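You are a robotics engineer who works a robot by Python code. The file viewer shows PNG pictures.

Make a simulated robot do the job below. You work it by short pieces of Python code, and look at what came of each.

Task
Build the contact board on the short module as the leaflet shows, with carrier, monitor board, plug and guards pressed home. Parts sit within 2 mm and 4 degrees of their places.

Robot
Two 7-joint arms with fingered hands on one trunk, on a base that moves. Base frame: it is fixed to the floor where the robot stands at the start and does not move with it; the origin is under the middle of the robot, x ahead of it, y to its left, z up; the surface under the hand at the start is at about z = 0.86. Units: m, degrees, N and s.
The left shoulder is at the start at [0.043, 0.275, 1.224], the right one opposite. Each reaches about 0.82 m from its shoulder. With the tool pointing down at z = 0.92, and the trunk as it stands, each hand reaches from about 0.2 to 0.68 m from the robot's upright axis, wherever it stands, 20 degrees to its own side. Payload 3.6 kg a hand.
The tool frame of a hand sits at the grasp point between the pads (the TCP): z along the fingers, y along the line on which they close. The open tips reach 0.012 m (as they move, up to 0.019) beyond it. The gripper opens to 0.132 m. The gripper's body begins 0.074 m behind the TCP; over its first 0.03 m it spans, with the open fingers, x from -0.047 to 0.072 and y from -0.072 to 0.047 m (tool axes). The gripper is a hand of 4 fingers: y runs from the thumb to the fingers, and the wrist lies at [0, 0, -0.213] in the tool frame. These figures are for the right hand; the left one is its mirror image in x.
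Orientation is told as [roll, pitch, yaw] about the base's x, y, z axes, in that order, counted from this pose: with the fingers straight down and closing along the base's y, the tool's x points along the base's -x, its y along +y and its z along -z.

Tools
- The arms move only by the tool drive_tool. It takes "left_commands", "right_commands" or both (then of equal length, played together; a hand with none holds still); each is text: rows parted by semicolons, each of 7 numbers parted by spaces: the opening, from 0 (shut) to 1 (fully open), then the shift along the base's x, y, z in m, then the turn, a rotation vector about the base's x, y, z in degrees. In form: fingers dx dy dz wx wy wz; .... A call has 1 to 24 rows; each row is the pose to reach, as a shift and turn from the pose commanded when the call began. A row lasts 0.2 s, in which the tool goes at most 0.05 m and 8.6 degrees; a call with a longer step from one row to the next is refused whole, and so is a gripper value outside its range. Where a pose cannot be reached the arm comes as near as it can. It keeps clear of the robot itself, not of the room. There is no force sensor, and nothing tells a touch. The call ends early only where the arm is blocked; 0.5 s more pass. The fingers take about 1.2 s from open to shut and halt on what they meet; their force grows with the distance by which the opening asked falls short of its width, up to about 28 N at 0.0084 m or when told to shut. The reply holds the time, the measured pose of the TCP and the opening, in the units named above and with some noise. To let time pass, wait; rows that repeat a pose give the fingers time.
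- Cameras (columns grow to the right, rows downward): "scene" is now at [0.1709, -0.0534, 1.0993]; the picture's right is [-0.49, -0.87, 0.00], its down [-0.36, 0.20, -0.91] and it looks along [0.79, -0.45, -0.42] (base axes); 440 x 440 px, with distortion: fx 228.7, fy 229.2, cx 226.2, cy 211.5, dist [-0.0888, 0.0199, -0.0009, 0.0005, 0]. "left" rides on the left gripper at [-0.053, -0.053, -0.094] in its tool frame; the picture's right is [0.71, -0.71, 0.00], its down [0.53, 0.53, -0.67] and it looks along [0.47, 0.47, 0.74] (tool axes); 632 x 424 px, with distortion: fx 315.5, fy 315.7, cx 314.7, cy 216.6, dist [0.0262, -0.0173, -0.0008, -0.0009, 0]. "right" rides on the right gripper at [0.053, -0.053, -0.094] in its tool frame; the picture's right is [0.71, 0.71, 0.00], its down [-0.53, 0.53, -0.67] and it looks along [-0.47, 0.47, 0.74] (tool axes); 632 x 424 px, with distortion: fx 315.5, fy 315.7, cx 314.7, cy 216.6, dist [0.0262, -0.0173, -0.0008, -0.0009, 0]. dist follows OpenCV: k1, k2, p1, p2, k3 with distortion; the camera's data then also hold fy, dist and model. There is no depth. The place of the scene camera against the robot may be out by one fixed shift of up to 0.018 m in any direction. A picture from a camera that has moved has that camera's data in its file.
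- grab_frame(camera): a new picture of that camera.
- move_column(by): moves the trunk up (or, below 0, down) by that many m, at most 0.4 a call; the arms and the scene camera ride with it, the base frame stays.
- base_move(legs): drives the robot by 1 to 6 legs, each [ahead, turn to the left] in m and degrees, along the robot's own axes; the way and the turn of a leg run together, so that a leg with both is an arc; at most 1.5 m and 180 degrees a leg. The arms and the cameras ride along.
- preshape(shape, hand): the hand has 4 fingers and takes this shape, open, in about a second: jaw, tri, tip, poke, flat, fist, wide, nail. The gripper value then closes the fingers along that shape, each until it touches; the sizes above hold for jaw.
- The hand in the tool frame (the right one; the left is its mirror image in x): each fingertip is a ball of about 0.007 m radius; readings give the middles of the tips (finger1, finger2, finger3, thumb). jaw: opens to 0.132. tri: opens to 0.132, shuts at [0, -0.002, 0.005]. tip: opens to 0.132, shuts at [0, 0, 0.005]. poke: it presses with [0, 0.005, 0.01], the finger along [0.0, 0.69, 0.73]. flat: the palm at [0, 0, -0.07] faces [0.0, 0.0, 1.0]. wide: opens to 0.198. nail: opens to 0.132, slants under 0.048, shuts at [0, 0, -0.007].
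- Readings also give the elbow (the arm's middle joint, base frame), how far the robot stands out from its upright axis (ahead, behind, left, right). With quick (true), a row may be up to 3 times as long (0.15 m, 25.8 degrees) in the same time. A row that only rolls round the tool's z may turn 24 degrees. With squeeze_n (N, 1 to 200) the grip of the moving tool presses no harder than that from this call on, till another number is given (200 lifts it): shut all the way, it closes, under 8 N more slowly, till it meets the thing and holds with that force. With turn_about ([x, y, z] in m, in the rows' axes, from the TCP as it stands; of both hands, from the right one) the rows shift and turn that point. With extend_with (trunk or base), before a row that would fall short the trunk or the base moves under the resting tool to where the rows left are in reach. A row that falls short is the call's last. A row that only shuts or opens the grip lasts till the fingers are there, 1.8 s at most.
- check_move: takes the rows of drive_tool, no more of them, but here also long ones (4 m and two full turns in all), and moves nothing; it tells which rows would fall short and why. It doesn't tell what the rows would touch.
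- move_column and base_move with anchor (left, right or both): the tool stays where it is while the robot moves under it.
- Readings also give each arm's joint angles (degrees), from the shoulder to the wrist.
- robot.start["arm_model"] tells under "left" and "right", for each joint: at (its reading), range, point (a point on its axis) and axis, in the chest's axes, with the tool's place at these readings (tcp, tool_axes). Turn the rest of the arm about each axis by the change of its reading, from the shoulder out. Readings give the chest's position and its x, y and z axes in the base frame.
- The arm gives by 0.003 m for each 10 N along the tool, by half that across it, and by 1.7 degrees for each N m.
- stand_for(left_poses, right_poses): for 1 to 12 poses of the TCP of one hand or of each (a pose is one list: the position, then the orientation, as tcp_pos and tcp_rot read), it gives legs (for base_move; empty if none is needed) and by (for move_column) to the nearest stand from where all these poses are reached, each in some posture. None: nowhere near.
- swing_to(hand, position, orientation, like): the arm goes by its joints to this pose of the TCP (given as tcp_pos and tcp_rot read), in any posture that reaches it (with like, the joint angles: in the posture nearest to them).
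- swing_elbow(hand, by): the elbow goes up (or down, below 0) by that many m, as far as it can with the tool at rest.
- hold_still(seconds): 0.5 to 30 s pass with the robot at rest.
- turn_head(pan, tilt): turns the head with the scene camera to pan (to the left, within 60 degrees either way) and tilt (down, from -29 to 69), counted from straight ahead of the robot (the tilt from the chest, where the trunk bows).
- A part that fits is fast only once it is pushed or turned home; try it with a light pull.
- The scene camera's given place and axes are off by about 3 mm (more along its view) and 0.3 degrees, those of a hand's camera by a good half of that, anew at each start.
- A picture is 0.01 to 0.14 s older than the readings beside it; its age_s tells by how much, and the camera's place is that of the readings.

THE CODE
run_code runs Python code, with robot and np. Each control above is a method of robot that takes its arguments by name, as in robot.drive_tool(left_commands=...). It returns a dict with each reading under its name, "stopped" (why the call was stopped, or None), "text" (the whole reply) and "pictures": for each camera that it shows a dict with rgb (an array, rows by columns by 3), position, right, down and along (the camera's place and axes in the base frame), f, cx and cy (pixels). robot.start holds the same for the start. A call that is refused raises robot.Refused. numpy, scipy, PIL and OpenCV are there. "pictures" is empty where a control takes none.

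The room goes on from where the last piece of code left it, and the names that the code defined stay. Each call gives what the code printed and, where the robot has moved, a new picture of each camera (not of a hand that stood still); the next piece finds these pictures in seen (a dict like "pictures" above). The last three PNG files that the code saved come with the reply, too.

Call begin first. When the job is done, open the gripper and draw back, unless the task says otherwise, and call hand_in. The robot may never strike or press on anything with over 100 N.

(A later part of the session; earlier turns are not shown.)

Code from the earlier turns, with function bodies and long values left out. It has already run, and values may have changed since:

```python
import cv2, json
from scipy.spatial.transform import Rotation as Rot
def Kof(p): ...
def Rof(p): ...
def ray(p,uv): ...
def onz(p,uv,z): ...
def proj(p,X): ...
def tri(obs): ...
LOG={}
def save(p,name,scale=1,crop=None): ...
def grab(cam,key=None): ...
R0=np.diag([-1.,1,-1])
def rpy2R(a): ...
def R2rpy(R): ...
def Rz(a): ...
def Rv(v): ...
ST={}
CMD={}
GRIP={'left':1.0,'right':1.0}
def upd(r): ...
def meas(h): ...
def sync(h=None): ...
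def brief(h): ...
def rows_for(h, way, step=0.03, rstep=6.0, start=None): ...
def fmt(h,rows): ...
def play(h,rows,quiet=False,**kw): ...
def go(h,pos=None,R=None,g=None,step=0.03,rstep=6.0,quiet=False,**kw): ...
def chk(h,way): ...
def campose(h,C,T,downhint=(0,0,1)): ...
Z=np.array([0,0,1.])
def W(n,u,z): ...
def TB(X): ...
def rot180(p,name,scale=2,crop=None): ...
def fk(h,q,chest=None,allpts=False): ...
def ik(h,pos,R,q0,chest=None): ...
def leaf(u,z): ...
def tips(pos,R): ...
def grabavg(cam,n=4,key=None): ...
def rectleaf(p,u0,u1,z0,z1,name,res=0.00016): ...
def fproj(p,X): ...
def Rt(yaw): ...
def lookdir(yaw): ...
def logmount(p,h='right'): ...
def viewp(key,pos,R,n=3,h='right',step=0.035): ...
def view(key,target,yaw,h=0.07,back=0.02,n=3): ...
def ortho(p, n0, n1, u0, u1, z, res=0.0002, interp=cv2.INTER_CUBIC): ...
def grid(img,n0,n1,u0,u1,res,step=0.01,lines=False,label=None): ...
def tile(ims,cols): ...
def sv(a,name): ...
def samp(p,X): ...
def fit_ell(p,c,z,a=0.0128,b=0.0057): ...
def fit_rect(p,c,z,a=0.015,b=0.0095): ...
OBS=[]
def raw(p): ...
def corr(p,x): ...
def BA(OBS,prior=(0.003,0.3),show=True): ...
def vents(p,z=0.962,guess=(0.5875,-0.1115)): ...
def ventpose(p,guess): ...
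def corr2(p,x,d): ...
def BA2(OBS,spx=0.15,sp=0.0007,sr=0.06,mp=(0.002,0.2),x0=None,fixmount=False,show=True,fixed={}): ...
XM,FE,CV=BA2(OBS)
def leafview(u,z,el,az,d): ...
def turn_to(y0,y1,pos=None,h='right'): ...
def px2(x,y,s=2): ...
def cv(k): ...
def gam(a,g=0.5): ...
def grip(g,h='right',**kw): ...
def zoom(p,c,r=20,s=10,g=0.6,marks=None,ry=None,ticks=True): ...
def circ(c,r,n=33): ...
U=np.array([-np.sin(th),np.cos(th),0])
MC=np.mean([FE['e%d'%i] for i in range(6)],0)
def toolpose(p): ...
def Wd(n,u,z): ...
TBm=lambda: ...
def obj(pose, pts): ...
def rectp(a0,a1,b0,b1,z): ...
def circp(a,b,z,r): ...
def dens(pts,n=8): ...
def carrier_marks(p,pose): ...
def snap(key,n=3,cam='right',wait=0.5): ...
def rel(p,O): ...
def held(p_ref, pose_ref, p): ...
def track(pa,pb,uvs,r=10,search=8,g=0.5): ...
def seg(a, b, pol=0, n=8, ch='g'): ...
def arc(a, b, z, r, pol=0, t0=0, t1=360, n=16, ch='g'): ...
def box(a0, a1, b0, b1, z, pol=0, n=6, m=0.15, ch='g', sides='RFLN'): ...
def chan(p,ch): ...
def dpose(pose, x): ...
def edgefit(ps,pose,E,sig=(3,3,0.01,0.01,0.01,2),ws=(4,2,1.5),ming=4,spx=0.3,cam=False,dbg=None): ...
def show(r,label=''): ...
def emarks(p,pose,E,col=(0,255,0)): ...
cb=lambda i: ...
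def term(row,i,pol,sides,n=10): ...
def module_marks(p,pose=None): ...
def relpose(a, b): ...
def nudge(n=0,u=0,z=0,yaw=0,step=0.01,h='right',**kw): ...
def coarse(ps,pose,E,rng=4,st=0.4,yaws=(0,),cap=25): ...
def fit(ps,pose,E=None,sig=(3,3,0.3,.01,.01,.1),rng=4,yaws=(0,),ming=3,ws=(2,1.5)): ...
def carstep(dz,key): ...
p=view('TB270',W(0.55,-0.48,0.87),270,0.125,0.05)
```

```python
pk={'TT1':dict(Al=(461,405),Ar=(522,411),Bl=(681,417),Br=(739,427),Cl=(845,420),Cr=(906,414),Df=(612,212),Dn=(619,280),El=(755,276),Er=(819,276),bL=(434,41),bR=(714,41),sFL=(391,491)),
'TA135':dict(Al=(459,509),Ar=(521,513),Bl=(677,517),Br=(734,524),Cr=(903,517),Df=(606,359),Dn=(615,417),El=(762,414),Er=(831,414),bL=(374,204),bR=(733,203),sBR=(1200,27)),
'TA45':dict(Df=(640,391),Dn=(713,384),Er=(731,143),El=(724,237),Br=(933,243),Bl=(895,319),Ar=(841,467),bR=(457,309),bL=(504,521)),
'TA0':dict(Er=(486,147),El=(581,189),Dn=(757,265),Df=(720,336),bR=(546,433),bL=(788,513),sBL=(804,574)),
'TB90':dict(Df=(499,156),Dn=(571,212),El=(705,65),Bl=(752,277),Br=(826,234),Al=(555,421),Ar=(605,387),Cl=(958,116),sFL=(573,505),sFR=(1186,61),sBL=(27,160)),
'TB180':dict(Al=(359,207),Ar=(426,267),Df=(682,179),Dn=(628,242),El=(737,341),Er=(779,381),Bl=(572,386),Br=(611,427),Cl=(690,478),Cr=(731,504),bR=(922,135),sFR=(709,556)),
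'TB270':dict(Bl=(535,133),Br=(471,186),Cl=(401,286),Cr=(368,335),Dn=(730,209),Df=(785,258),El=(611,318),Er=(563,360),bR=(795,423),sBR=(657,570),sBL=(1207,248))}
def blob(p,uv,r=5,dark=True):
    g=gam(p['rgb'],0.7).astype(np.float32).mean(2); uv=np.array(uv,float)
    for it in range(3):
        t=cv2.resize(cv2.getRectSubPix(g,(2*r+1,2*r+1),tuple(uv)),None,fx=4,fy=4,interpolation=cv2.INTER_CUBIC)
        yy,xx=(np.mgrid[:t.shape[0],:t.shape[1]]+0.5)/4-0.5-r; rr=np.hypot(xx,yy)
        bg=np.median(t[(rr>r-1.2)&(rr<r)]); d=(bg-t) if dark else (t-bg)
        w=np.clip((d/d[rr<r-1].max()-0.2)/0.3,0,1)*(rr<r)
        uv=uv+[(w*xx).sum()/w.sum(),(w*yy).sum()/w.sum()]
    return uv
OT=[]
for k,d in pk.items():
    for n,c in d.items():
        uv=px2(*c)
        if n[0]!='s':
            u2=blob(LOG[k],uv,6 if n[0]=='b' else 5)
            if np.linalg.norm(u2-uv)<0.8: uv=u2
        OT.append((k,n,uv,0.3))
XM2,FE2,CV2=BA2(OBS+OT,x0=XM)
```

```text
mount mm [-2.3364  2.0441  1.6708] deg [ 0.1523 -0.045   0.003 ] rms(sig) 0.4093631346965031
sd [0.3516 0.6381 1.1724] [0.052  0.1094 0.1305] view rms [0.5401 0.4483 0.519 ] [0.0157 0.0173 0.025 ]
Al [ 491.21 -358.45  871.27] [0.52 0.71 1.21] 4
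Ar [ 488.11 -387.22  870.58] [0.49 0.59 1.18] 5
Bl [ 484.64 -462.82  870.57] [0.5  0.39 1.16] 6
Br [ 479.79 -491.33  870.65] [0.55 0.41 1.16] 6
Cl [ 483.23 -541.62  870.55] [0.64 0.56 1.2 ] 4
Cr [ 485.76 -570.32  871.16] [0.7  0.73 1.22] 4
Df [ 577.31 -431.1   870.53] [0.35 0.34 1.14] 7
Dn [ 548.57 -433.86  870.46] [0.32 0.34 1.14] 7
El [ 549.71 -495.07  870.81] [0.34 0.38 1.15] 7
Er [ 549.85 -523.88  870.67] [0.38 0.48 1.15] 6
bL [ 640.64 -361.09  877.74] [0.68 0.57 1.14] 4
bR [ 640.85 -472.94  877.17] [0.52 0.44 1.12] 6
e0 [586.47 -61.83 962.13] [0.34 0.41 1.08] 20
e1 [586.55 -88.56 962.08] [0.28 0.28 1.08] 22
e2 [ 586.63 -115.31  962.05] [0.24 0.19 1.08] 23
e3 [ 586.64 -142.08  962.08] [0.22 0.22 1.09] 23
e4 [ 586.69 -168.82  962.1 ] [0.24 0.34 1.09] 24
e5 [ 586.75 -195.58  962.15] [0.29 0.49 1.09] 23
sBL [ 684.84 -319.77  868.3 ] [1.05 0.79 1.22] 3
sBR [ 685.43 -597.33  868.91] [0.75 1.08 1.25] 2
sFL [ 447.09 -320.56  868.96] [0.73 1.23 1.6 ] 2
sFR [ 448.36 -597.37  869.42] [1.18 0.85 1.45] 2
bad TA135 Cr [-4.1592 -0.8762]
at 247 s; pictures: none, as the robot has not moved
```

```python
XM=XM2; FE=FE2; CV=CV2
MC=np.mean([FE['e%d'%i] for i in range(6)],0); MP=(MC.copy(),TBm())
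def barpose(k):
    a,b=(FE[k+'l'],FE[k+'r']) if k!='D' else (FE['Df'],FE['Dn'])
    c=(a+b)/2; c[2]=0.8707; d=TB(a-b); yaw=np.degrees(np.arctan2(-d[0],d[1]))
    return (c,Rz(yaw)@TBm())
BP={k:barpose(k) for k in 'ABCDE'}
def yawof(pose): d=TB(pose[1][:,0]); return np.degrees(np.arctan2(d[1],d[0]))
for k in BP: print(k,TB(BP[k][0])*1000,yawof(BP[k]))
BL,BW,HW,HH=19.0,24.0,4.5,12.0
def hump(a,HW,HH):
    t=np.linspace(0,np.pi,13); return np.r_[[(a,HW,0)],np.c_[a+0*t,HW*np.cos(t),HH-HW+HW*np.sin(t)],[(a,-HW,0)]]
def bar_marks(p,pose,col=(0,255,0)):
    L=[dens(rectp(-BL,BL,-BW,BW,0),3),hump(BL,HW,HH),hump(-BL,HW,HH)]+[circp(0,s*14.4,0,1.7) for s in(1,-1)]
    return [(fproj(p,obj(pose,l)),col) for l in L]
ims=[]
for k,b in [('TA135','E'),('TA0','E'),('TA45','D'),('TB90','D'),('TB180','A'),('TA45','E')]:
    p=cv(k); ims.append(zoom(p,fproj(p,BP[b][0])[0],58,4,0.8,bar_marks(p,BP[b])))
sv(tile(ims,3),'a.png')
B=(0.435,0.70,-0.61,-0.305)
sv(grid(ortho(cv('TT1'),*B,0.8707,0.00025),*B,0.00025,0.02,True),'b.png')
```

```text
A [ 489.6611 -372.8342  870.7   ] -6.159600563105783
B [ 482.2136 -477.0738  870.7   ] -9.638768984202414
C [ 484.4936 -555.9673  870.7   ] 5.028533955405067
D [ 562.9394 -432.4804  870.7   ] -84.51120860294951
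E [ 549.7805 -509.4736  870.7   ] 0.2948715842929713
at 247 s; pictures: a.png, b.png
```

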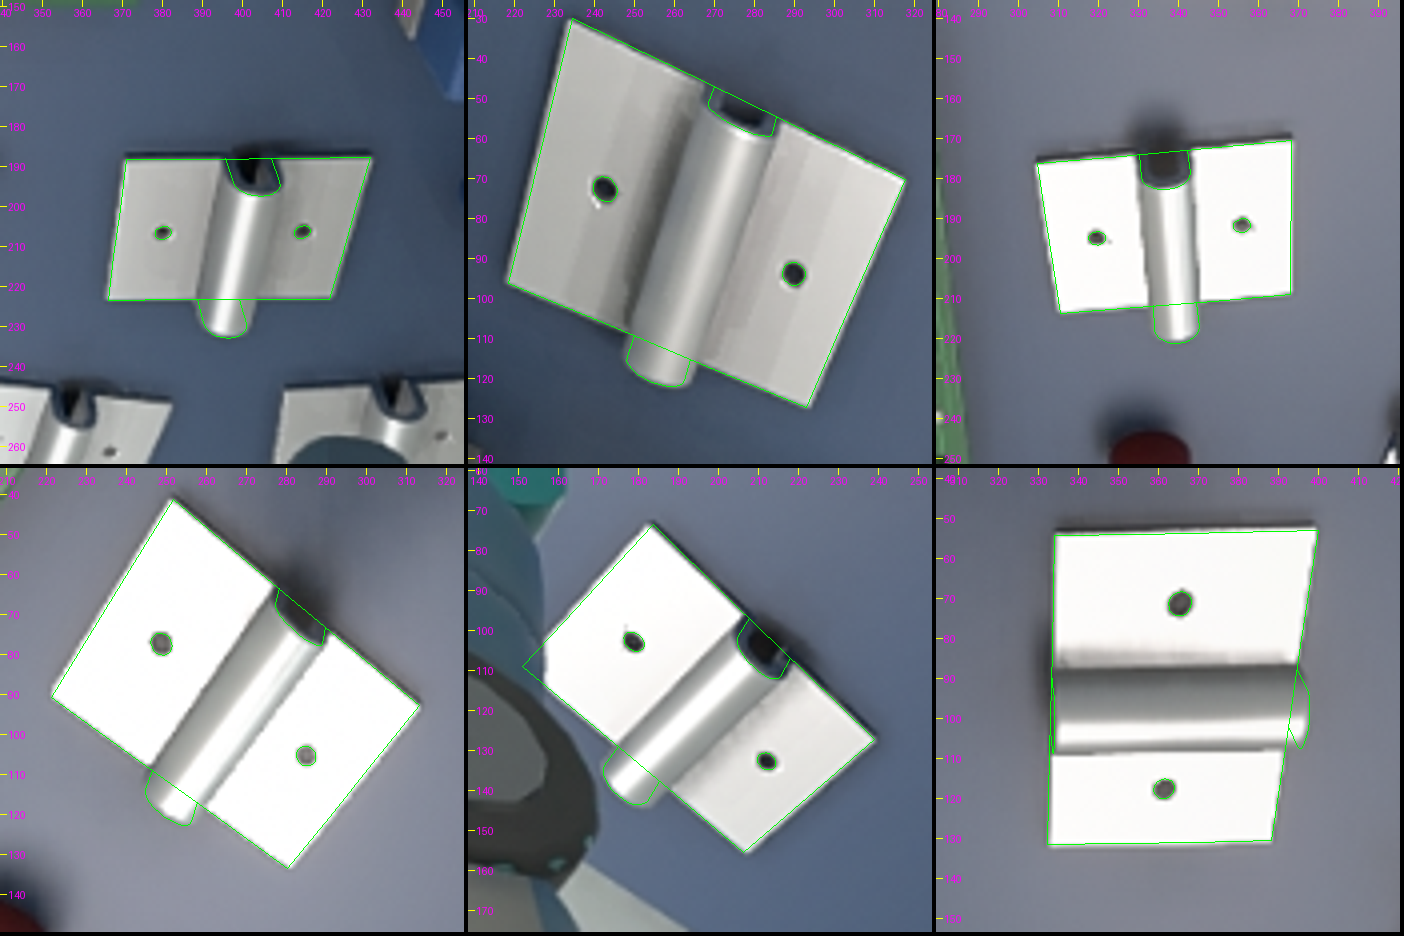

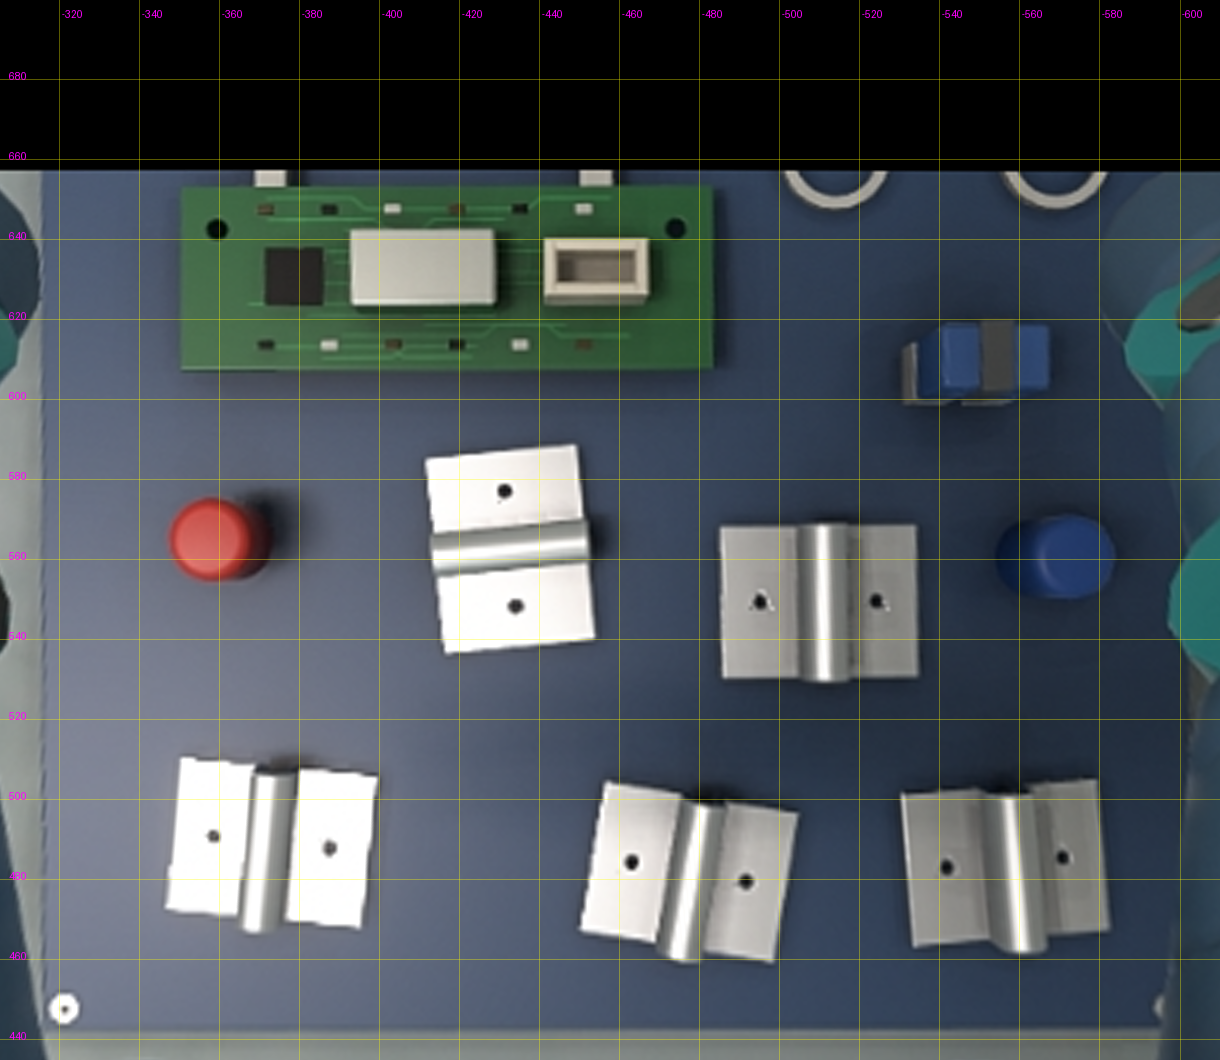

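```python
def recam(p,fitpose,truepose):  # move the camera so that the fitted object lands on its mapped pose
    A=truepose[1]@fitpose[1].T; q=dict(p); q['position']=truepose[0]+A@(p['position']-fitpose[0]); q['right'],q['down'],q['along']=(A@Rof(p)).T
    return q
# calibrate terminal frame size and height on the bare-module views
def term(row,i,pol,sides='RFLN',n=8,hl=None,hw=None,z=None,c=None):
    hl=hl or TERM[0];hw=hw or TERM[1];z=TERM[2] if z is None else z;c=c or TERM[3]
    return box(row*c-hl,row*c+hl,cb(i)-hw,cb(i)+hw,z,pol,sides=sides,n=n)
TERM=[14.85,9.35,1.0,50.5]
cb=lambda i:26.755*(2.5-i)
ks=['M135','M45','M225','MT1','MT2','M0','M270','M180','M90']
for z in (0,0.5,1.0,1.5):
    TERM[2]=z; E=sum([term(1,i,-1) for i in(0,2,4)]+[term(-1,i,-1) for i in(1,3)],[])
    r=edgefit([(cv(k),E) for k in ks],MP,None,sig=(1,1,.001,.001,.001,.1),ws=(2,)); show(r,z)
ims=[]
for k in ['S135','S90','S45','S0']:
    B=tuple(np.array([20,80,-45,45])*1e-3+np.repeat(TB(MC)[:2],2))
    ims.append(grid(gam(ortho(cv(k),*B,MC[2]+0.008,0.00014),0.5),*(np.array([20,80,-45,45])*1e-3),0.00014,0.005,False,k))
sv(tile(ims,2),'a.png')
```

```text
0 x [ 0.13 -0.05  0.    0.    0.    0.05] n 1334 med 0.21 {0: (-0.01, 63), 1: (0.35, 52), 2: (0.11, 56), 3: (-0.1, 64), 4: (-0.02, 72), 5: (0.22, 58), 6: (0.02, 69), 7: (-0.25, 72), 8: (0.19, 64), 9: (0.28, 56), 10: (0.02, 65), 11: (-0.28, 67), 12: (0.01, 72), 13: (-0.33, 72), 14: (0.13, 72), 15: (0.43, 72), 16: (0.06, 72), 17: (-0.41, 72), 18: (0.03, 72), 19: (0.52, 72)}
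0.5 x [ 0.07 -0.06 -0.   -0.    0.    0.06] n 1335 med 0.23 {0: (0.2, 64), 1: (0.14, 52), 2: (0.01, 56), 3: (-0.09, 64), 4: (-0.03, 72), 5: (0.01, 58), 6: (-0.09, 69), 7: (-0.31, 72), 8: (-0.13, 64), 9: (0.03, 56), 10: (0.2, 65), 11: (-0.21, 67), 12: (0.06, 72), 13: (-0.14, 72), 14: (0.0, 72), 15: (0.14, 72), 16: (-0.04, 72), 17: (-0.22, 72), 18: (-0.04, 72), 19: (0.2, 72)}
1.0 x [ 0.04 -0.06 -0.   -0.    0.    0.06] n 1335 med 0.41 {0: (0.53, 64), 1: (-0.07, 52), 2: (-0.28, 56), 3: (0.06, 64), 4: (-0.12, 72), 5: (-0.14, 58), 6: (-0.19, 69), 7: (-0.17, 72), 8: (-0.36, 64), 9: (-0.22, 56), 10: (0.3, 65), 11: (-0.09, 67), 12: (0.15, 72), 13: (-0.01, 72), 14: (-0.25, 72), 15: (-0.2, 72), 16: (-0.24, 72), 17: (-0.13, 72), 18: (0.04, 72), 19: (-0.13, 72)}
1.5 x [-0.01 -0.05 -0.   -0.    0.    0.06] n 1334 med 0.70 {0: (0.78, 63), 1: (-0.31, 52), 2: (-0.5, 56), 3: (0.14, 64), 4: (-0.11, 72), 5: (-0.36, 58), 6: (-0.29, 69), 7: (-0.03, 72), 8: (-0.6, 64), 9: (-0.44, 56), 10: (0.49, 65), 11: (0.04, 67), 12: (0.26, 72), 13: (0.09, 72), 14: (-0.4, 72), 15: (-0.42, 72), 16: (-0.33, 72), 17: (0.01, 72), 18: (0.05, 72), 19: (-0.4, 72)}
at 247 s; pictures: a.png
```

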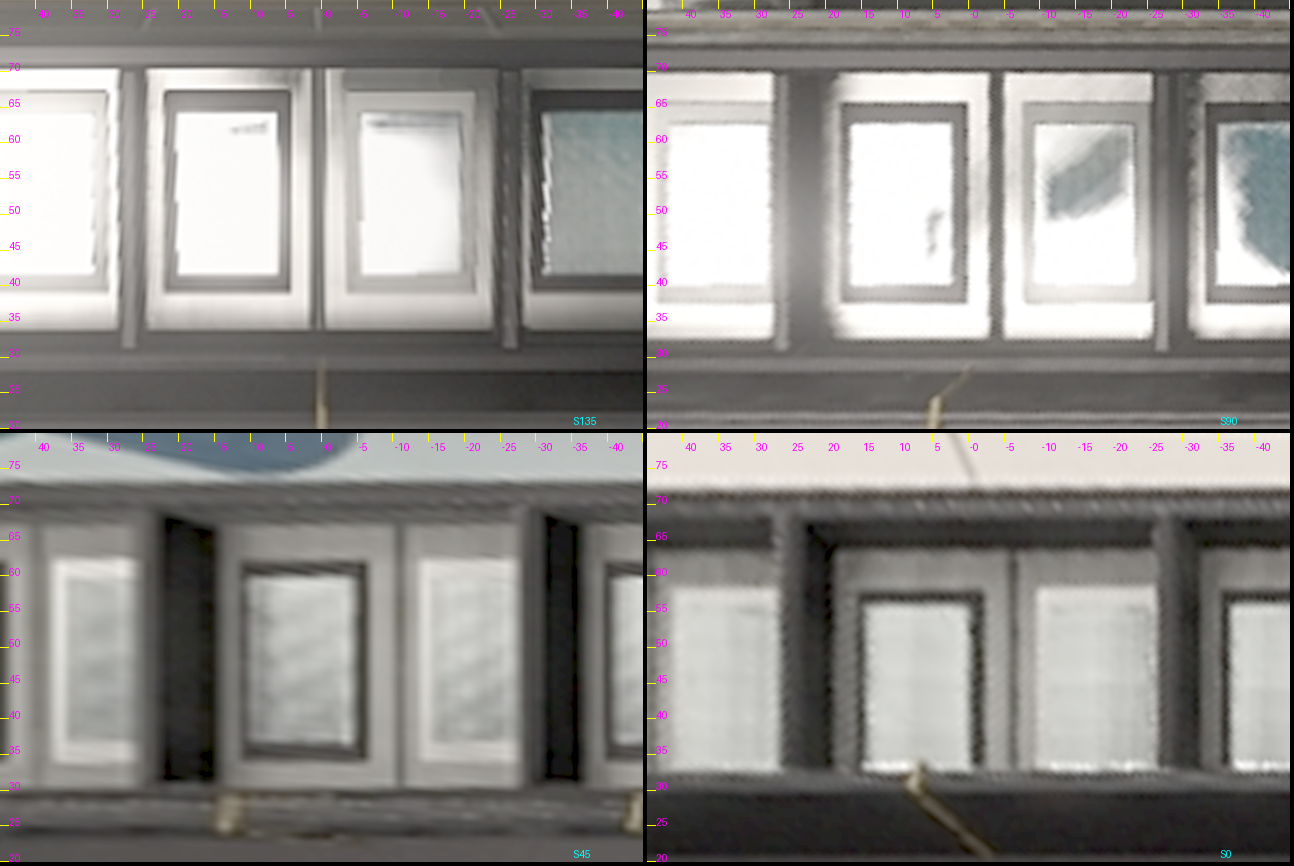

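```python
TERM[2]=0.3
BL,BW,HW,HH=19.0,24.4,5.0,12.3
go('right',W(0.49,-0.43,1.02),Rt(174),rstep=8,quiet=True)
upd(robot.preshape(shape='tip',hand='right')); GRIP['right']=1.0
grip(0.15,squeeze_n=8)
b='A'; yw=180+yawof(BP[b])
go('right',BP[b][0]+Z*0.09,Rt(yw),quiet=True)
go('right',BP[b][0]+Z*0.03,step=0.02,quiet=True)
p=snap('A0'); rel(p,BP[b][0])
sv(zoom(p,(316,212),316,2,0.8,bar_marks(p,BP[b]),ry=212),'a.png')
```

```text
grip 0.15 t 253.1 w 0.0207 [[0.0947, 0.0004, -0.0083], [0.0004, 0.0126, 0.0035], [-0.0932, 0.0002, -0.0068], [-0.0003, -0.0166, 0.0045]]
tcp [-0.8  0.3 31.2] cam [-0.7  1.1 30.1] rpy [ -0.14  -0.24 174.01] w 0.0197 ft [[93.7, -0.2, -6.7], [-0.7, 17.6, 5.6], [-91.6, 0.0, -5.8], [0.1, -17.6, 5.0]]
at 256 s; pictures: scene, right, a.png
```

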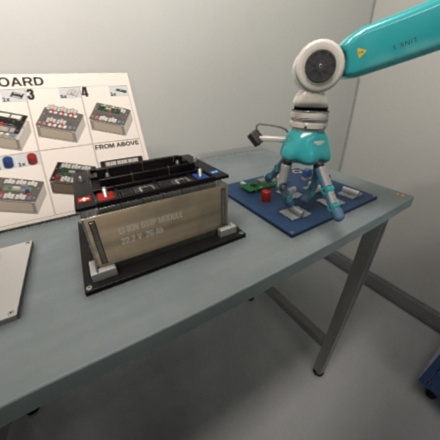

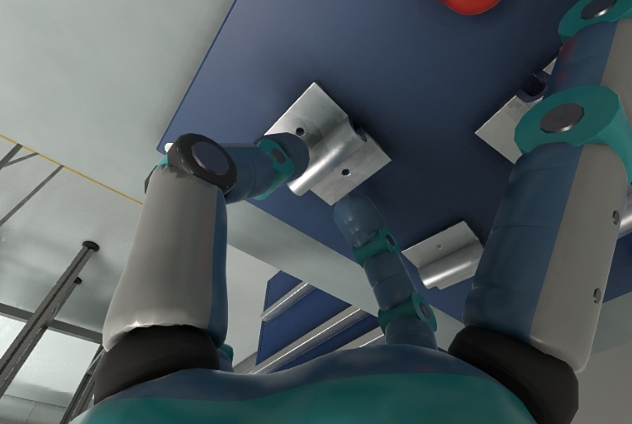

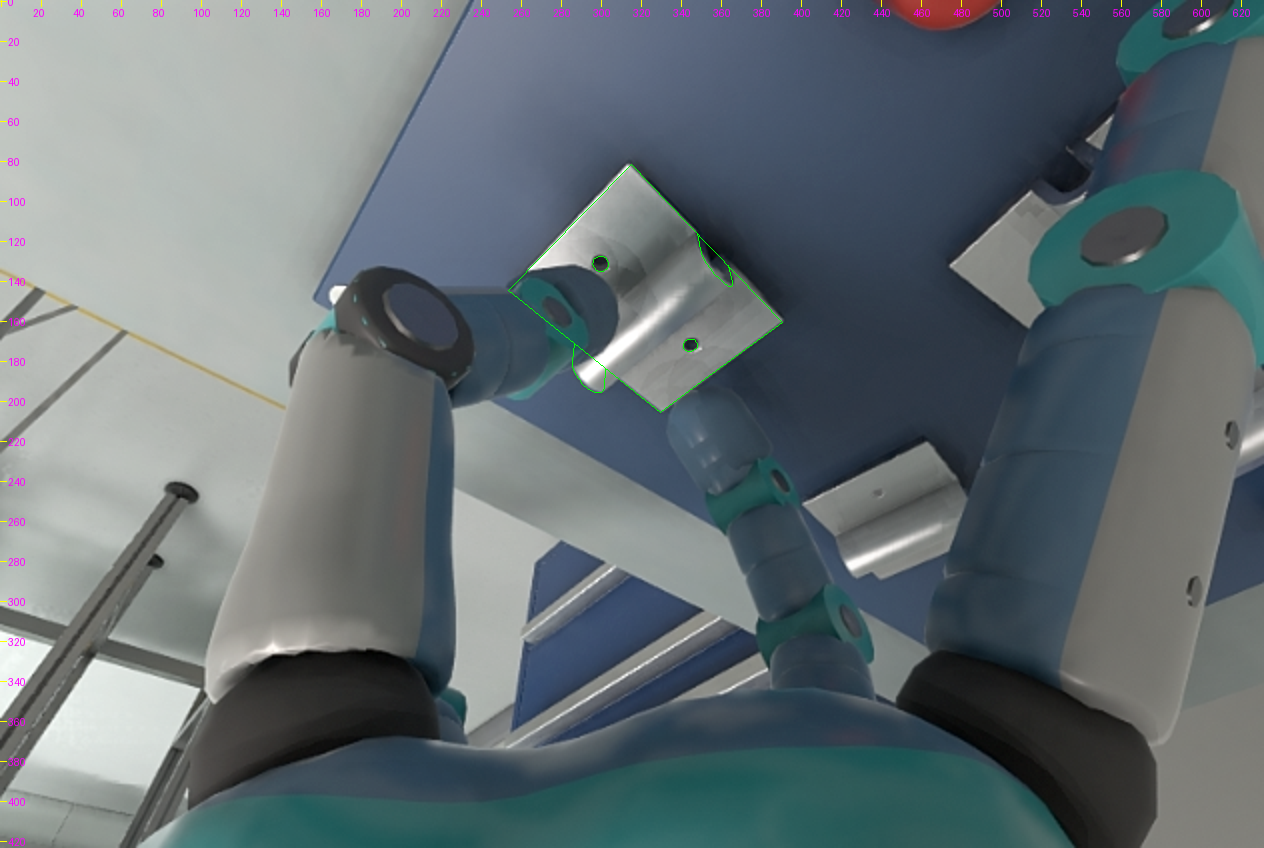

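```python
def finger_chain(t):
    r=np.hypot(t[0],t[1]); d=np.array([t[0],t[1],0])/max(r,1e-6); z=np.array([0,0,1.])
    if r>0.085: pts=[(r,t[2]),(r-0.009,t[2]-0.006),(r-0.026,t[2]-0.026),(0.041,-0.064)]
    else:
        k=np.clip((r-0.016)/0.056,0,1)
        pts=[(r,t[2]),(r+0.013*(1-k)+0.001,t[2]-0.012-0.004*k),(0.043+(r-0.016)*0.52,-0.030-0.004*k),(0.038,-0.070)]
    return [d*a+z*b for a,b in pts]
def addmask(p,extra=(),rad=0.0125):
    t,R=toolpose(p); C,Rc=raw(p); q=corr(p,XM); m=np.zeros(p['rgb'].shape[:2],np.uint8)
    for ft in p['ft']:
        ch=dens(finger_chain(ft),8)
        for i,x in enumerate(ch):
            X=t+R@x; rr=(0.0105 if i<5 else rad)
            v=X-q['position']; dist=np.linalg.norm(v); v/=dist; a=np.cross(v,[0.3,0.5,0.8]);a/=np.linalg.norm(a);b=np.cross(v,a)
            tt=np.linspace(0,2*np.pi,20)[:,None]; uv=fproj(q,X+rr*(a*np.cos(tt)+b*np.sin(tt)))
            cv2.fillConvexPoly(m,np.clip(uv,-3000,3000).round().astype(np.int32),1)
    m[340:]=1
    for X in extra: cv2.fillConvexPoly(m,cv2.convexHull(fproj(p,X).round().astype(np.int32)),1)
    p['mask']=m; return p
def showmask(p): a=p['rgb'].copy(); a[p['mask']>0]=a[p['mask']>0]//2+np.array([60,0,0],np.uint8); return dict(p,rgb=a)
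# bar edges as seen from the (+a,+b) corner
EB=[seg((BL,7,0),(BL,22,0),1),seg((BL,-22,0),(BL,-7,0),1),seg((17,BW,0),(-17,BW,0),1,12),seg((-17,-BW,0),(17,-BW,0),1,12),seg((-BL,22,0),(-BL,8,0),1),seg((-BL,-14,0),(-BL,-22,0),1,5),arc(0,14.4,0,1.7,-1,n=10),arc(0,-14.4,0,1.7,-1,n=10)]
addmask(p); r=fit(p,BP[b],EB,sig=(3,3,1,.01,.01,2),rng=2); show(r)
def tool_in(p,pose): t,R=toolpose(p); return np.r_[pose[1].T@(t-pose[0])*1000,Rot.from_matrix(pose[1].T@R@R0.T@Rz(180)).as_euler('xyz',degrees=True)].round(2)
e=tool_in(p,r[0]); print(e)
d=r[0][1]@np.array([-e[0],-e[1],13.0-e[2]])*1e-3
go('right',CMD['right'][0]+d,Rz(-e[5])@CMD['right'][1],step=0.006,quiet=True)
p=addmask(snap('A1')); r=fit(p,BP[b],EB,sig=(3,3,1,.01,.01,2),rng=2); show(r); print(tool_in(p,r[0])); rel(p,BP[b][0])
sv(zoom(showmask(p),(316,180),160,4,0.8,bar_marks(p,r[0]),ry=110),'a.png')
```

```text
x [ 0.44  0.34  0.67 -0.   -0.    0.76] n 46 med 0.11 {0: (-0.04, 8), 1: (-0.18, 7), 2: (0.03, 6), 3: (0.11, 7), 5: (-0.09, 4), 6: (0.2, 4), 7: (-0.0, 10)}
[-1.17  0.69 29.41  0.14  0.24 -0.6 ]
 x [-0.12 -0.12  1.18 -0.   -0.    0.89] n 29 med 0.09 {0: (0.02, 8), 1: (-0.01, 8), 2: (0.05, 4), 3: (0.09, 4), 5: (-0.12, 5)}
[-0.01 -0.55 12.87  0.01  0.38 -0.26]
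tcp [ 1.3 -1.  15.2] cam [-0.2 -0.7 14. ] rpy [ -0.01  -0.38 174.47] w 0.0197 ft [[93.7, -0.2, -6.7], [-0.7, 17.6, 5.6], [-91.6, 0.0, -5.8], [0.1, -17.6, 5.0]]
at 257 s; pictures: scene, right, a.png
```

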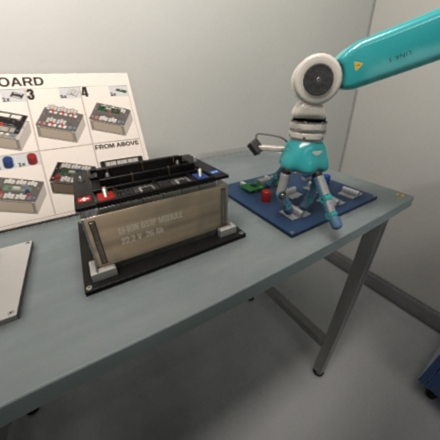

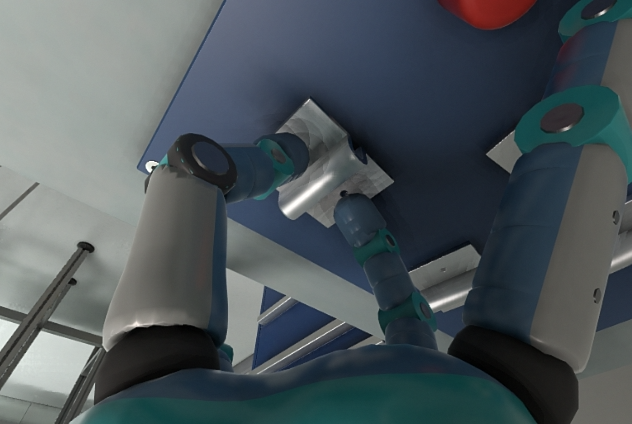

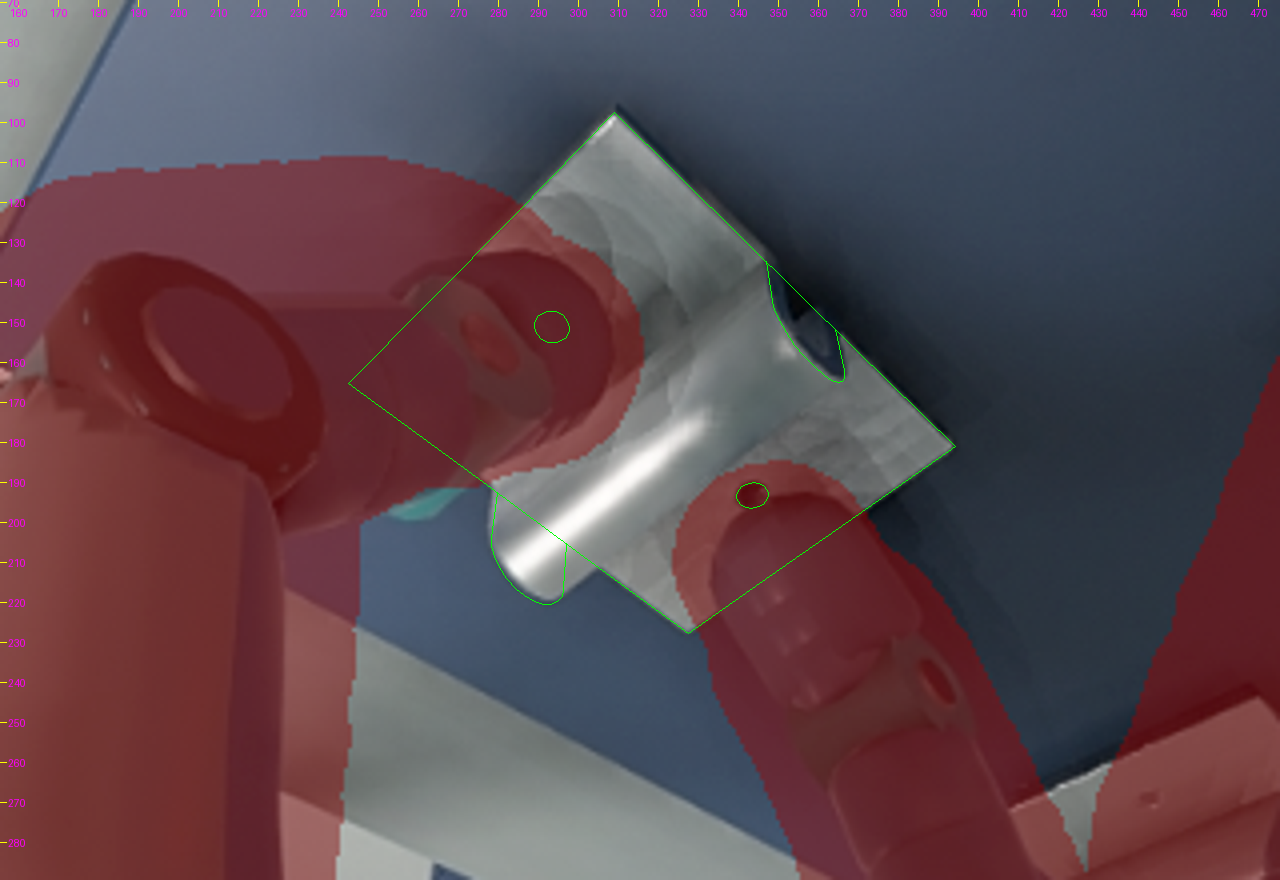

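```python
def barE(BL,BW): return [seg((BL,7,0),(BL,22,0),1),seg((BL,-22,0),(BL,-7,0),1),seg((17,BW,0),(-17,BW,0),1,12),seg((-17,-BW,0),(17,-BW,0),1,12),seg((-BL,22,0),(-BL,13,0),1,6),seg((-BL,-13,0),(-BL,-22,0),1,6),arc(0,14.4,0,1.7,-1,n=10),arc(0,-14.4,0,1.7,-1,n=10)]
def edge_offsets(ps,pose,E):
    r=edgefit(ps,pose,E,sig=(2,2,.001,.001,.001,2),ws=(2,2)); out={}
    for p,P,nr,q,j in r[1]['M']:
        e=[EE for pp,EE in ps if pp is p][0][j]; i=np.argmin(np.linalg.norm(e['P']-P,axis=1)); T=e['T'][i]; L=np.array([-T[1],T[0],0])
        a=fproj(p,obj(r[0],P))[0]; b=fproj(p,obj(r[0],P+L*0.1))[0]
        out.setdefault(j,[]).append(((q-a)@nr)/((b-a)@nr)*0.1)
    return r,{j:round(float(np.median(v)),2) for j,v in sorted(out.items())}
for b_,ks in [('E',['TB270','TB180','TA0','TA135','TT1']),('D',['TB270','TB180','TA0','TT1']),('B',['TB270','TB180','TA135','TT1'])]:
    r,o=edge_offsets([(cv(k),barE(19,24.4)) for k in ks],BP[b_],None); print(b_,r[1]['x'].round(2),o)
grip(0.0,squeeze_n=8)
pg=addmask(snap('A2',wait=1.0)); rel(pg,BP['A'][0])
r=fit(pg,BP['A'],EB,sig=(3,3,1,.01,.01,2),rng=2); show(r); print(tool_in(pg,r[0]))
nudge(0,0,16,step=0.008)
p=addmask(snap('A3')); r2=fit(p,held(pg,r[0],p),EB,sig=(3,3,1,2,2,2),rng=2); show(r2); print(tool_in(p,r2[0])); rel(p,BP['A'][0])
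sv(tile([zoom(pg,(320,165),85,4,0.8,bar_marks(pg,r[0])),zoom(p,(320,165),85,4,0.8,bar_marks(p,r2[0]))],2),'a.png')
```

```text
E [ 0.05 -0.07  0.   -0.    0.    0.22] {0: 0.01, 1: 0.08, 2: -0.08, 3: -0.11, 4: 0.07, 5: 0.0, 6: 0.17, 7: 0.11}
D [-0.01 -0.05  0.   -0.   -0.    0.06] {0: -0.0, 1: 0.07, 2: -0.08, 3: -0.08, 4: 0.07, 5: 0.07, 6: 0.07, 7: 0.07}
B [ 0.03 -0.12 -0.   -0.   -0.    0.14] {0: 0.06, 1: 0.0, 2: -0.1, 3: -0.1, 4: 0.1, 5: 0.08, 6: 0.1, 7: 0.13}
grip 0.0 t 258.5 w 0.0084 [[0.0892, 0.0003, -0.0036], [0.0004, 0.0099, 0.0054], [-0.0886, 0.0005, -0.0021], [-0.0002, -0.0104, 0.0053]]
tcp [ 1.3 -1.  15.2] cam [-0.1 -0.6 14.1] rpy [ -0.02  -0.38 174.47] w 0.0084 ft [[85.0, 0.1, 0.6], [0.4, 9.9, 5.4], [-82.4, -1.1, 2.7], [-0.2, -10.4, 5.3]]
 x [-0.11 -0.83  2.65 -0.   -0.    0.79] n 27 med 0.22 {0: (-0.01, 8), 1: (-0.1, 8), 2: (0.14, 4), 3: (0.35, 3), 5: (-0.21, 4)}
[ 0.02  0.19 11.48  0.02  0.38 -0.16]
 x [-0.02 -0.04 -0.05 -0.49 -0.49  0.13] n 27 med 0.11 {0: (0.01, 8), 1: (-0.04, 8), 2: (-0.02, 4), 3: (0.01, 3), 5: (-0.03, 4)}
[ 0.15  0.14 11.53  0.45  0.91 -0.29]
tcp [ 1.9 -1.  30. ] cam [ 0.4  0.3 29. ] rpy [ -0.16  -0.32 174.4 ] w 0.0084 ft [[85.0, 0.1, 0.6], [0.4, 9.9, 5.4], [-76.7, 0.3, 4.3], [-0.2, -10.4, 5.3]]
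at 261 s; pictures: scene, right, a.png
```

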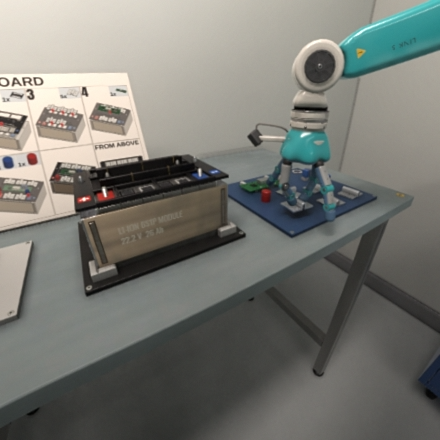

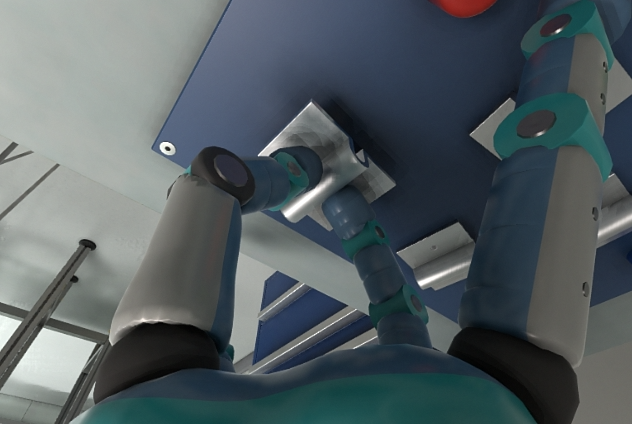

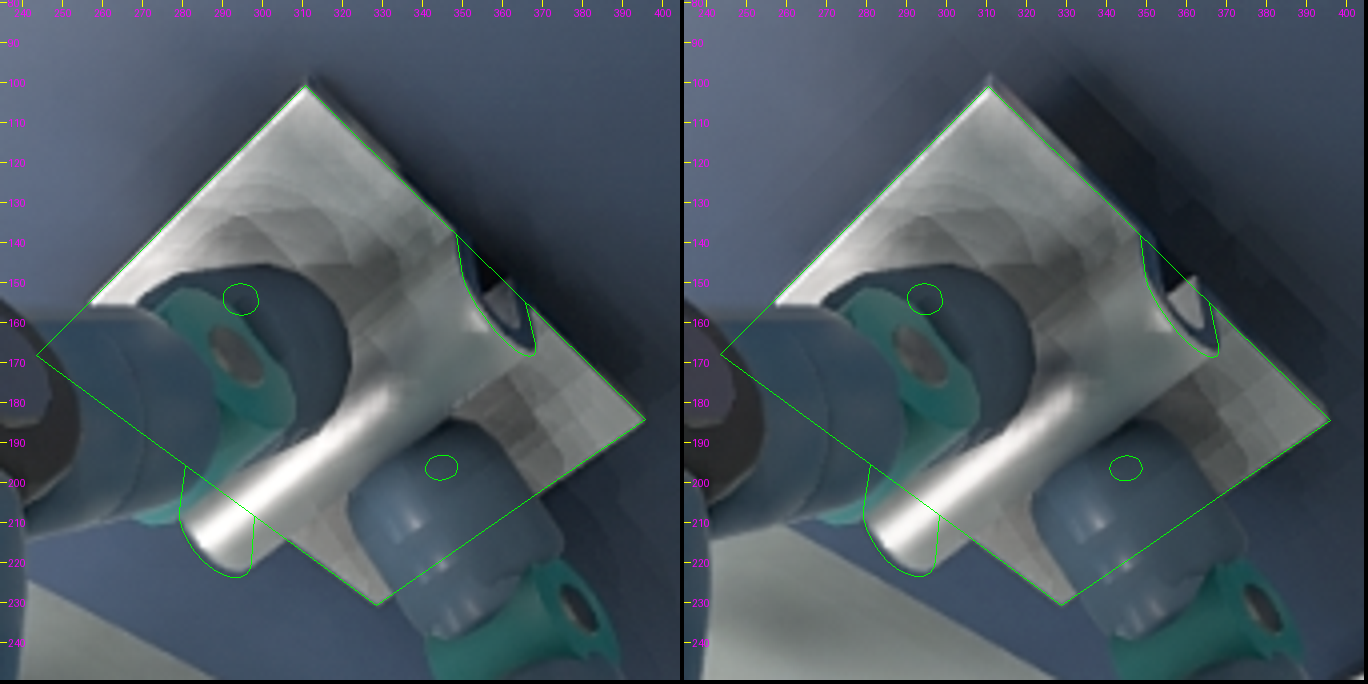

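```python
nudge(0,0,25,step=0.015)
for i in range(2):
    upd(robot.hold_still(seconds=1.0)); print(ST['time'],ST['right_grip_width'],(np.array(ST['right_fingertips'])*1000).round(1).tolist())
grip(0.0,squeeze_n=18)
for i in range(4):
    upd(robot.hold_still(seconds=1.0)); print(ST['time'],ST['right_grip_width'],(np.array(ST['right_fingertips'])*1000).round(1).tolist())
```

```text
262.7 0.0084 [[85.0, 0.1, 0.6], [0.4, 9.9, 5.4], [-76.7, 0.3, 4.3], [-0.2, -10.4, 5.3]]
263.7 0.0084 [[85.0, 0.1, 0.6], [0.4, 9.9, 5.4], [-76.7, 0.3, 4.3], [-0.2, -10.4, 5.3]]
grip 0.0 t 264.3 w 0.0077 [[0.085, 0.0001, 0.0006], [0.0003, 0.0095, 0.0051], [-0.0767, 0.0003, 0.0043], [0.0004, -0.0092, 0.0041]]
265.3 0.0077 [[85.0, 0.1, 0.6], [0.1, 10.7, 4.8], [-76.7, 0.3, 4.3], [0.4, -9.2, 4.1]]
266.3 0.0077 [[85.0, 0.1, 0.6], [0.1, 10.7, 4.8], [-76.7, 0.3, 4.3], [0.4, -9.2, 4.1]]
267.3 0.0077 [[85.0, 0.1, 0.6], [0.1, 10.7, 4.8], [-76.7, 0.3, 4.3], [0.4, -9.2, 4.1]]
268.3 0.0077 [[85.0, 0.1, 0.6], [0.1, 10.7, 4.8], [-76.7, 0.3, 4.3], [0.4, -9.2, 4.1]]
at 268 s; pictures: scene, right
```

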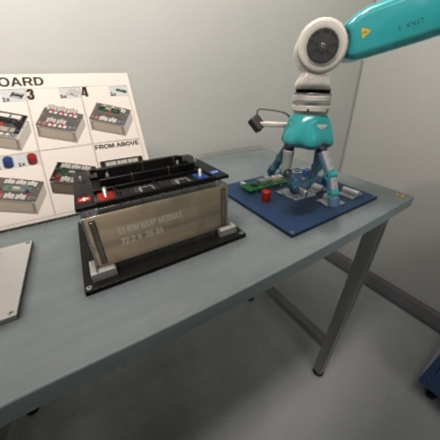

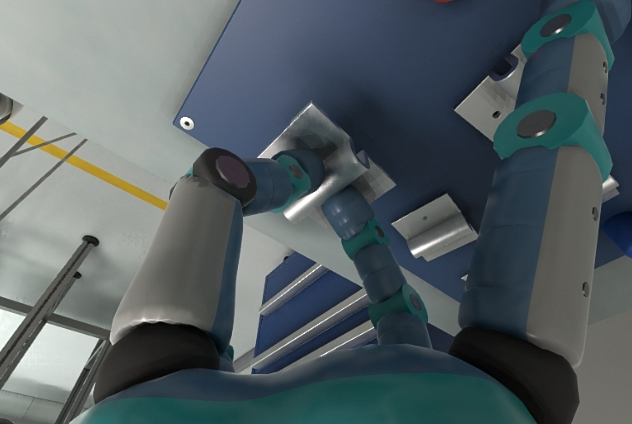

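```python
def ftp(): print(ST['time'],ST['right_grip_width'],(np.array(ST['right_fingertips'])*1000).round(1).tolist())
nudge(0,0,-36,step=0.012); nudge(0,0,-5.3,step=0.003)
upd(robot.hold_still(seconds=0.5)); print(TB(meas('right')[0]-BP['A'][0])*1000)
grip(0.03,squeeze_n=200)
for i in range(4): upd(robot.hold_still(seconds=1.0)); ftp()
p=addmask(snap('A4')); r=fit(p,BP['A'],EB,sig=(3,3,1,2,2,2),rng=2); show(r); print(tool_in(p,r[0]))
sv(zoom(p,(320,165),85,4,0.8,bar_marks(p,r[0])),'a.png')
```

```text
[ 1.3871 -0.6239 13.9   ]
grip 0.03 t 271.9 w 0.0066 [[0.085, 0.0001, 0.0006], [-0.0006, 0.0099, 0.005], [-0.0767, 0.0003, 0.0043], [0.0011, -0.0097, 0.0046]]
272.9 0.007 [[85.0, 0.1, 0.6], [-0.6, 9.9, 5.0], [-76.7, 0.3, 4.3], [1.1, -9.7, 4.6]]
273.9 0.007 [[85.0, 0.1, 0.6], [-0.6, 9.9, 5.0], [-76.7, 0.3, 4.3], [1.1, -9.7, 4.6]]
274.9 0.007 [[85.0, 0.1, 0.6], [-0.6, 9.9, 5.0], [-76.7, 0.3, 4.3], [1.1, -9.7, 4.6]]
275.9 0.007 [[85.0, 0.1, 0.6], [-0.6, 9.9, 5.0], [-76.7, 0.3, 4.3], [1.1, -9.7, 4.6]]
 x [-0.67 -0.5   1.44 -1.    0.47  1.42] n 26 med 0.10 {0: (0.01, 8), 1: (-0.02, 8), 2: (0.04, 4), 3: (0.02, 4), 5: (0.06, 2)}
[ 0.31  0.63 12.91  1.19 -0.06 -0.71]
at 276 s; pictures: scene, right, a.png
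```

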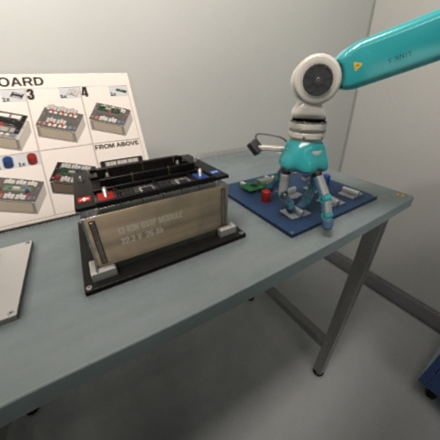

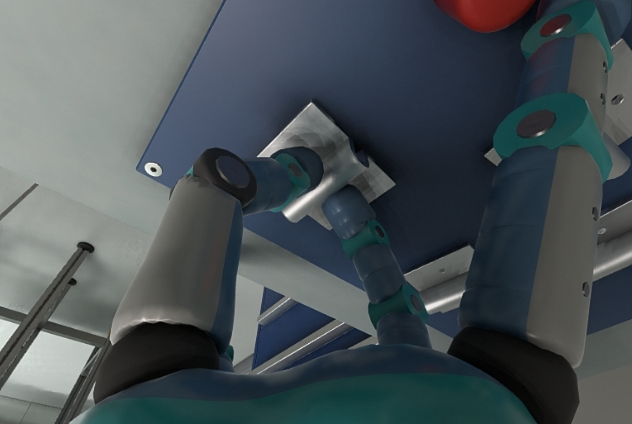

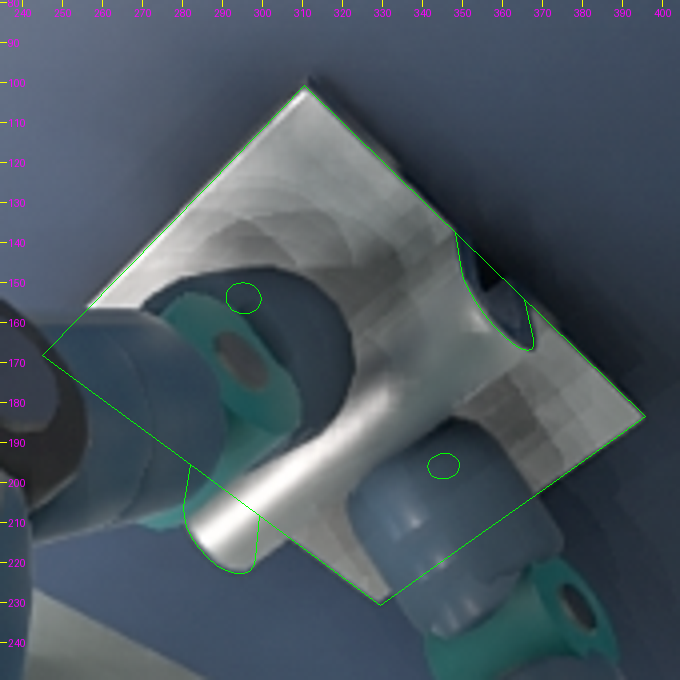

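```python
grip(0.15); upd(robot.hold_still(seconds=1.0)); ftp()
nudge(0,0,70,step=0.015); ftp()
def pre(shape): upd(robot.preshape(shape=shape,hand='right')); GRIP['right']=1.0; print('pre',shape,end=' '); ftp()
def watch(n=3,dt=0.7):
    for i in range(n): upd(robot.hold_still(seconds=dt)); ftp()
pre('tip'); watch(2)
grip(0.15,squeeze_n=200); watch(4)
grip(0.03); watch(3)
grip(0.15); watch(2)
grip(0.0); watch(4)
```

```text
grip 0.15 t 277.9 w 0.0189 [[0.0934, 0.0005, -0.0066], [0.0002, 0.016, 0.0054], [-0.0948, -0.0002, -0.0094], [-0.0006, -0.0162, 0.0061]]
278.9 0.0189 [[92.7, -0.5, -6.1], [0.2, 16.0, 5.4], [-95.1, 0.1, -6.9], [-0.6, -16.2, 6.1]]
280.6 0.0189 [[93.0, -0.1, -7.1], [0.2, 16.0, 5.4], [-95.1, 0.1, -6.9], [-0.6, -16.2, 6.1]]
pre tip 281.5 0.1111 [[94.2, -0.3, -7.0], [0.1, 64.3, 5.6], [-93.6, -0.1, -8.3], [-0.3, -67.2, 4.6]]
282.2 0.1306 [[94.2, -0.3, -7.0], [0.3, 72.3, 5.0], [-93.6, -0.1, -8.3], [0.3, -72.9, 4.8]]
282.9 0.1306 [[94.2, -0.3, -7.0], [0.3, 72.3, 5.0], [-93.6, -0.1, -8.3], [0.3, -72.9, 4.8]]
grip 0.15 t 285.8 w 0.0167 [[0.0958, -0.0004, -0.0091], [0.0001, 0.0149, 0.0048], [-0.0973, 0.0008, -0.01], [0.0002, -0.0165, 0.0065]]
286.5 0.0181 [[95.8, -0.4, -9.1], [-0.2, 15.6, 5.2], [-97.3, 0.8, -10.0], [0.5, -16.8, 6.1]]
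287.2 0.0181 [[95.8, -0.4, -9.1], [-0.2, 15.6, 5.2], [-97.3, 0.8, -10.0], [0.5, -16.8, 6.1]]
287.9 0.0181 [[95.8, -0.4, -9.1], [-0.2, 15.6, 5.2], [-97.3, 0.8, -10.0], [0.5, -16.8, 6.1]]
288.6 0.0181 [[95.8, -0.4, -9.1], [-0.2, 15.6, 5.2], [-97.3, 0.8, -10.0], [0.5, -16.8, 6.1]]
grip 0.03 t 290.1 w 0.0061 [[0.0885, 0.001, -0.0031], [0.0005, 0.0023, 0.0023], [-0.0882, 0.0, -0.0033], [0.0005, -0.0062, 0.0028]]
290.8 0.0042 [[94.8, 0.0, -7.9], [0.0, 7.4, 4.9], [-95.1, -0.3, -8.4], [-0.3, -7.7, 5.4]]
291.5 0.0042 [[94.1, -0.2, -8.8], [0.0, 7.4, 4.9], [-95.1, -0.3, -8.4], [-0.8, -9.6, 5.3]]
292.2 0.0042 [[94.1, -0.2, -8.8], [0.0, 7.4, 4.9], [-95.1, -0.3, -8.4], [-0.8, -9.6, 5.3]]
grip 0.15 t 292.9 w 0.0198 [[0.0941, -0.0002, -0.0088], [-0.0003, 0.0166, 0.0047], [-0.0951, -0.0003, -0.0084], [0.0, -0.0162, 0.0047]]
293.6 0.0197 [[94.1, -0.2, -8.8], [-0.3, 16.6, 4.7], [-95.1, -0.3, -8.4], [0.0, -16.2, 4.7]]
294.4 0.0197 [[94.1, -0.2, -8.8], [-0.3, 16.6, 4.7], [-95.1, -0.3, -8.4], [0.0, -16.2, 4.7]]
grip 0.0 t 295.6 w 0.0001 [[0.0929, 0.0, -0.0058], [-0.0003, 0.0048, 0.0043], [-0.0944, -0.0001, -0.0082], [-0.0001, -0.0034, 0.0056]]
296.4 0.0001 [[80.2, -0.2, 1.6], [-0.3, 4.8, 4.3], [-81.3, -0.5, 0.5], [0.1, -1.4, 3.6]]
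297.1 0.0001 [[77.5, -0.1, 4.2], [-0.3, 4.8, 4.3], [-75.0, -0.3, 4.0], [0.1, -1.4, 3.6]]
297.8 0.0001 [[75.1, 0.0, 4.5], [-0.3, 4.8, 4.3], [-75.0, -0.3, 4.0], [0.1, -1.4, 3.6]]
298.4 0.0001 [[75.1, 0.0, 4.5], [-0.3, 4.8, 4.3], [-75.0, -0.3, 4.0], [0.1, -1.4, 3.6]]
at 298 s; pictures: scene, right
```

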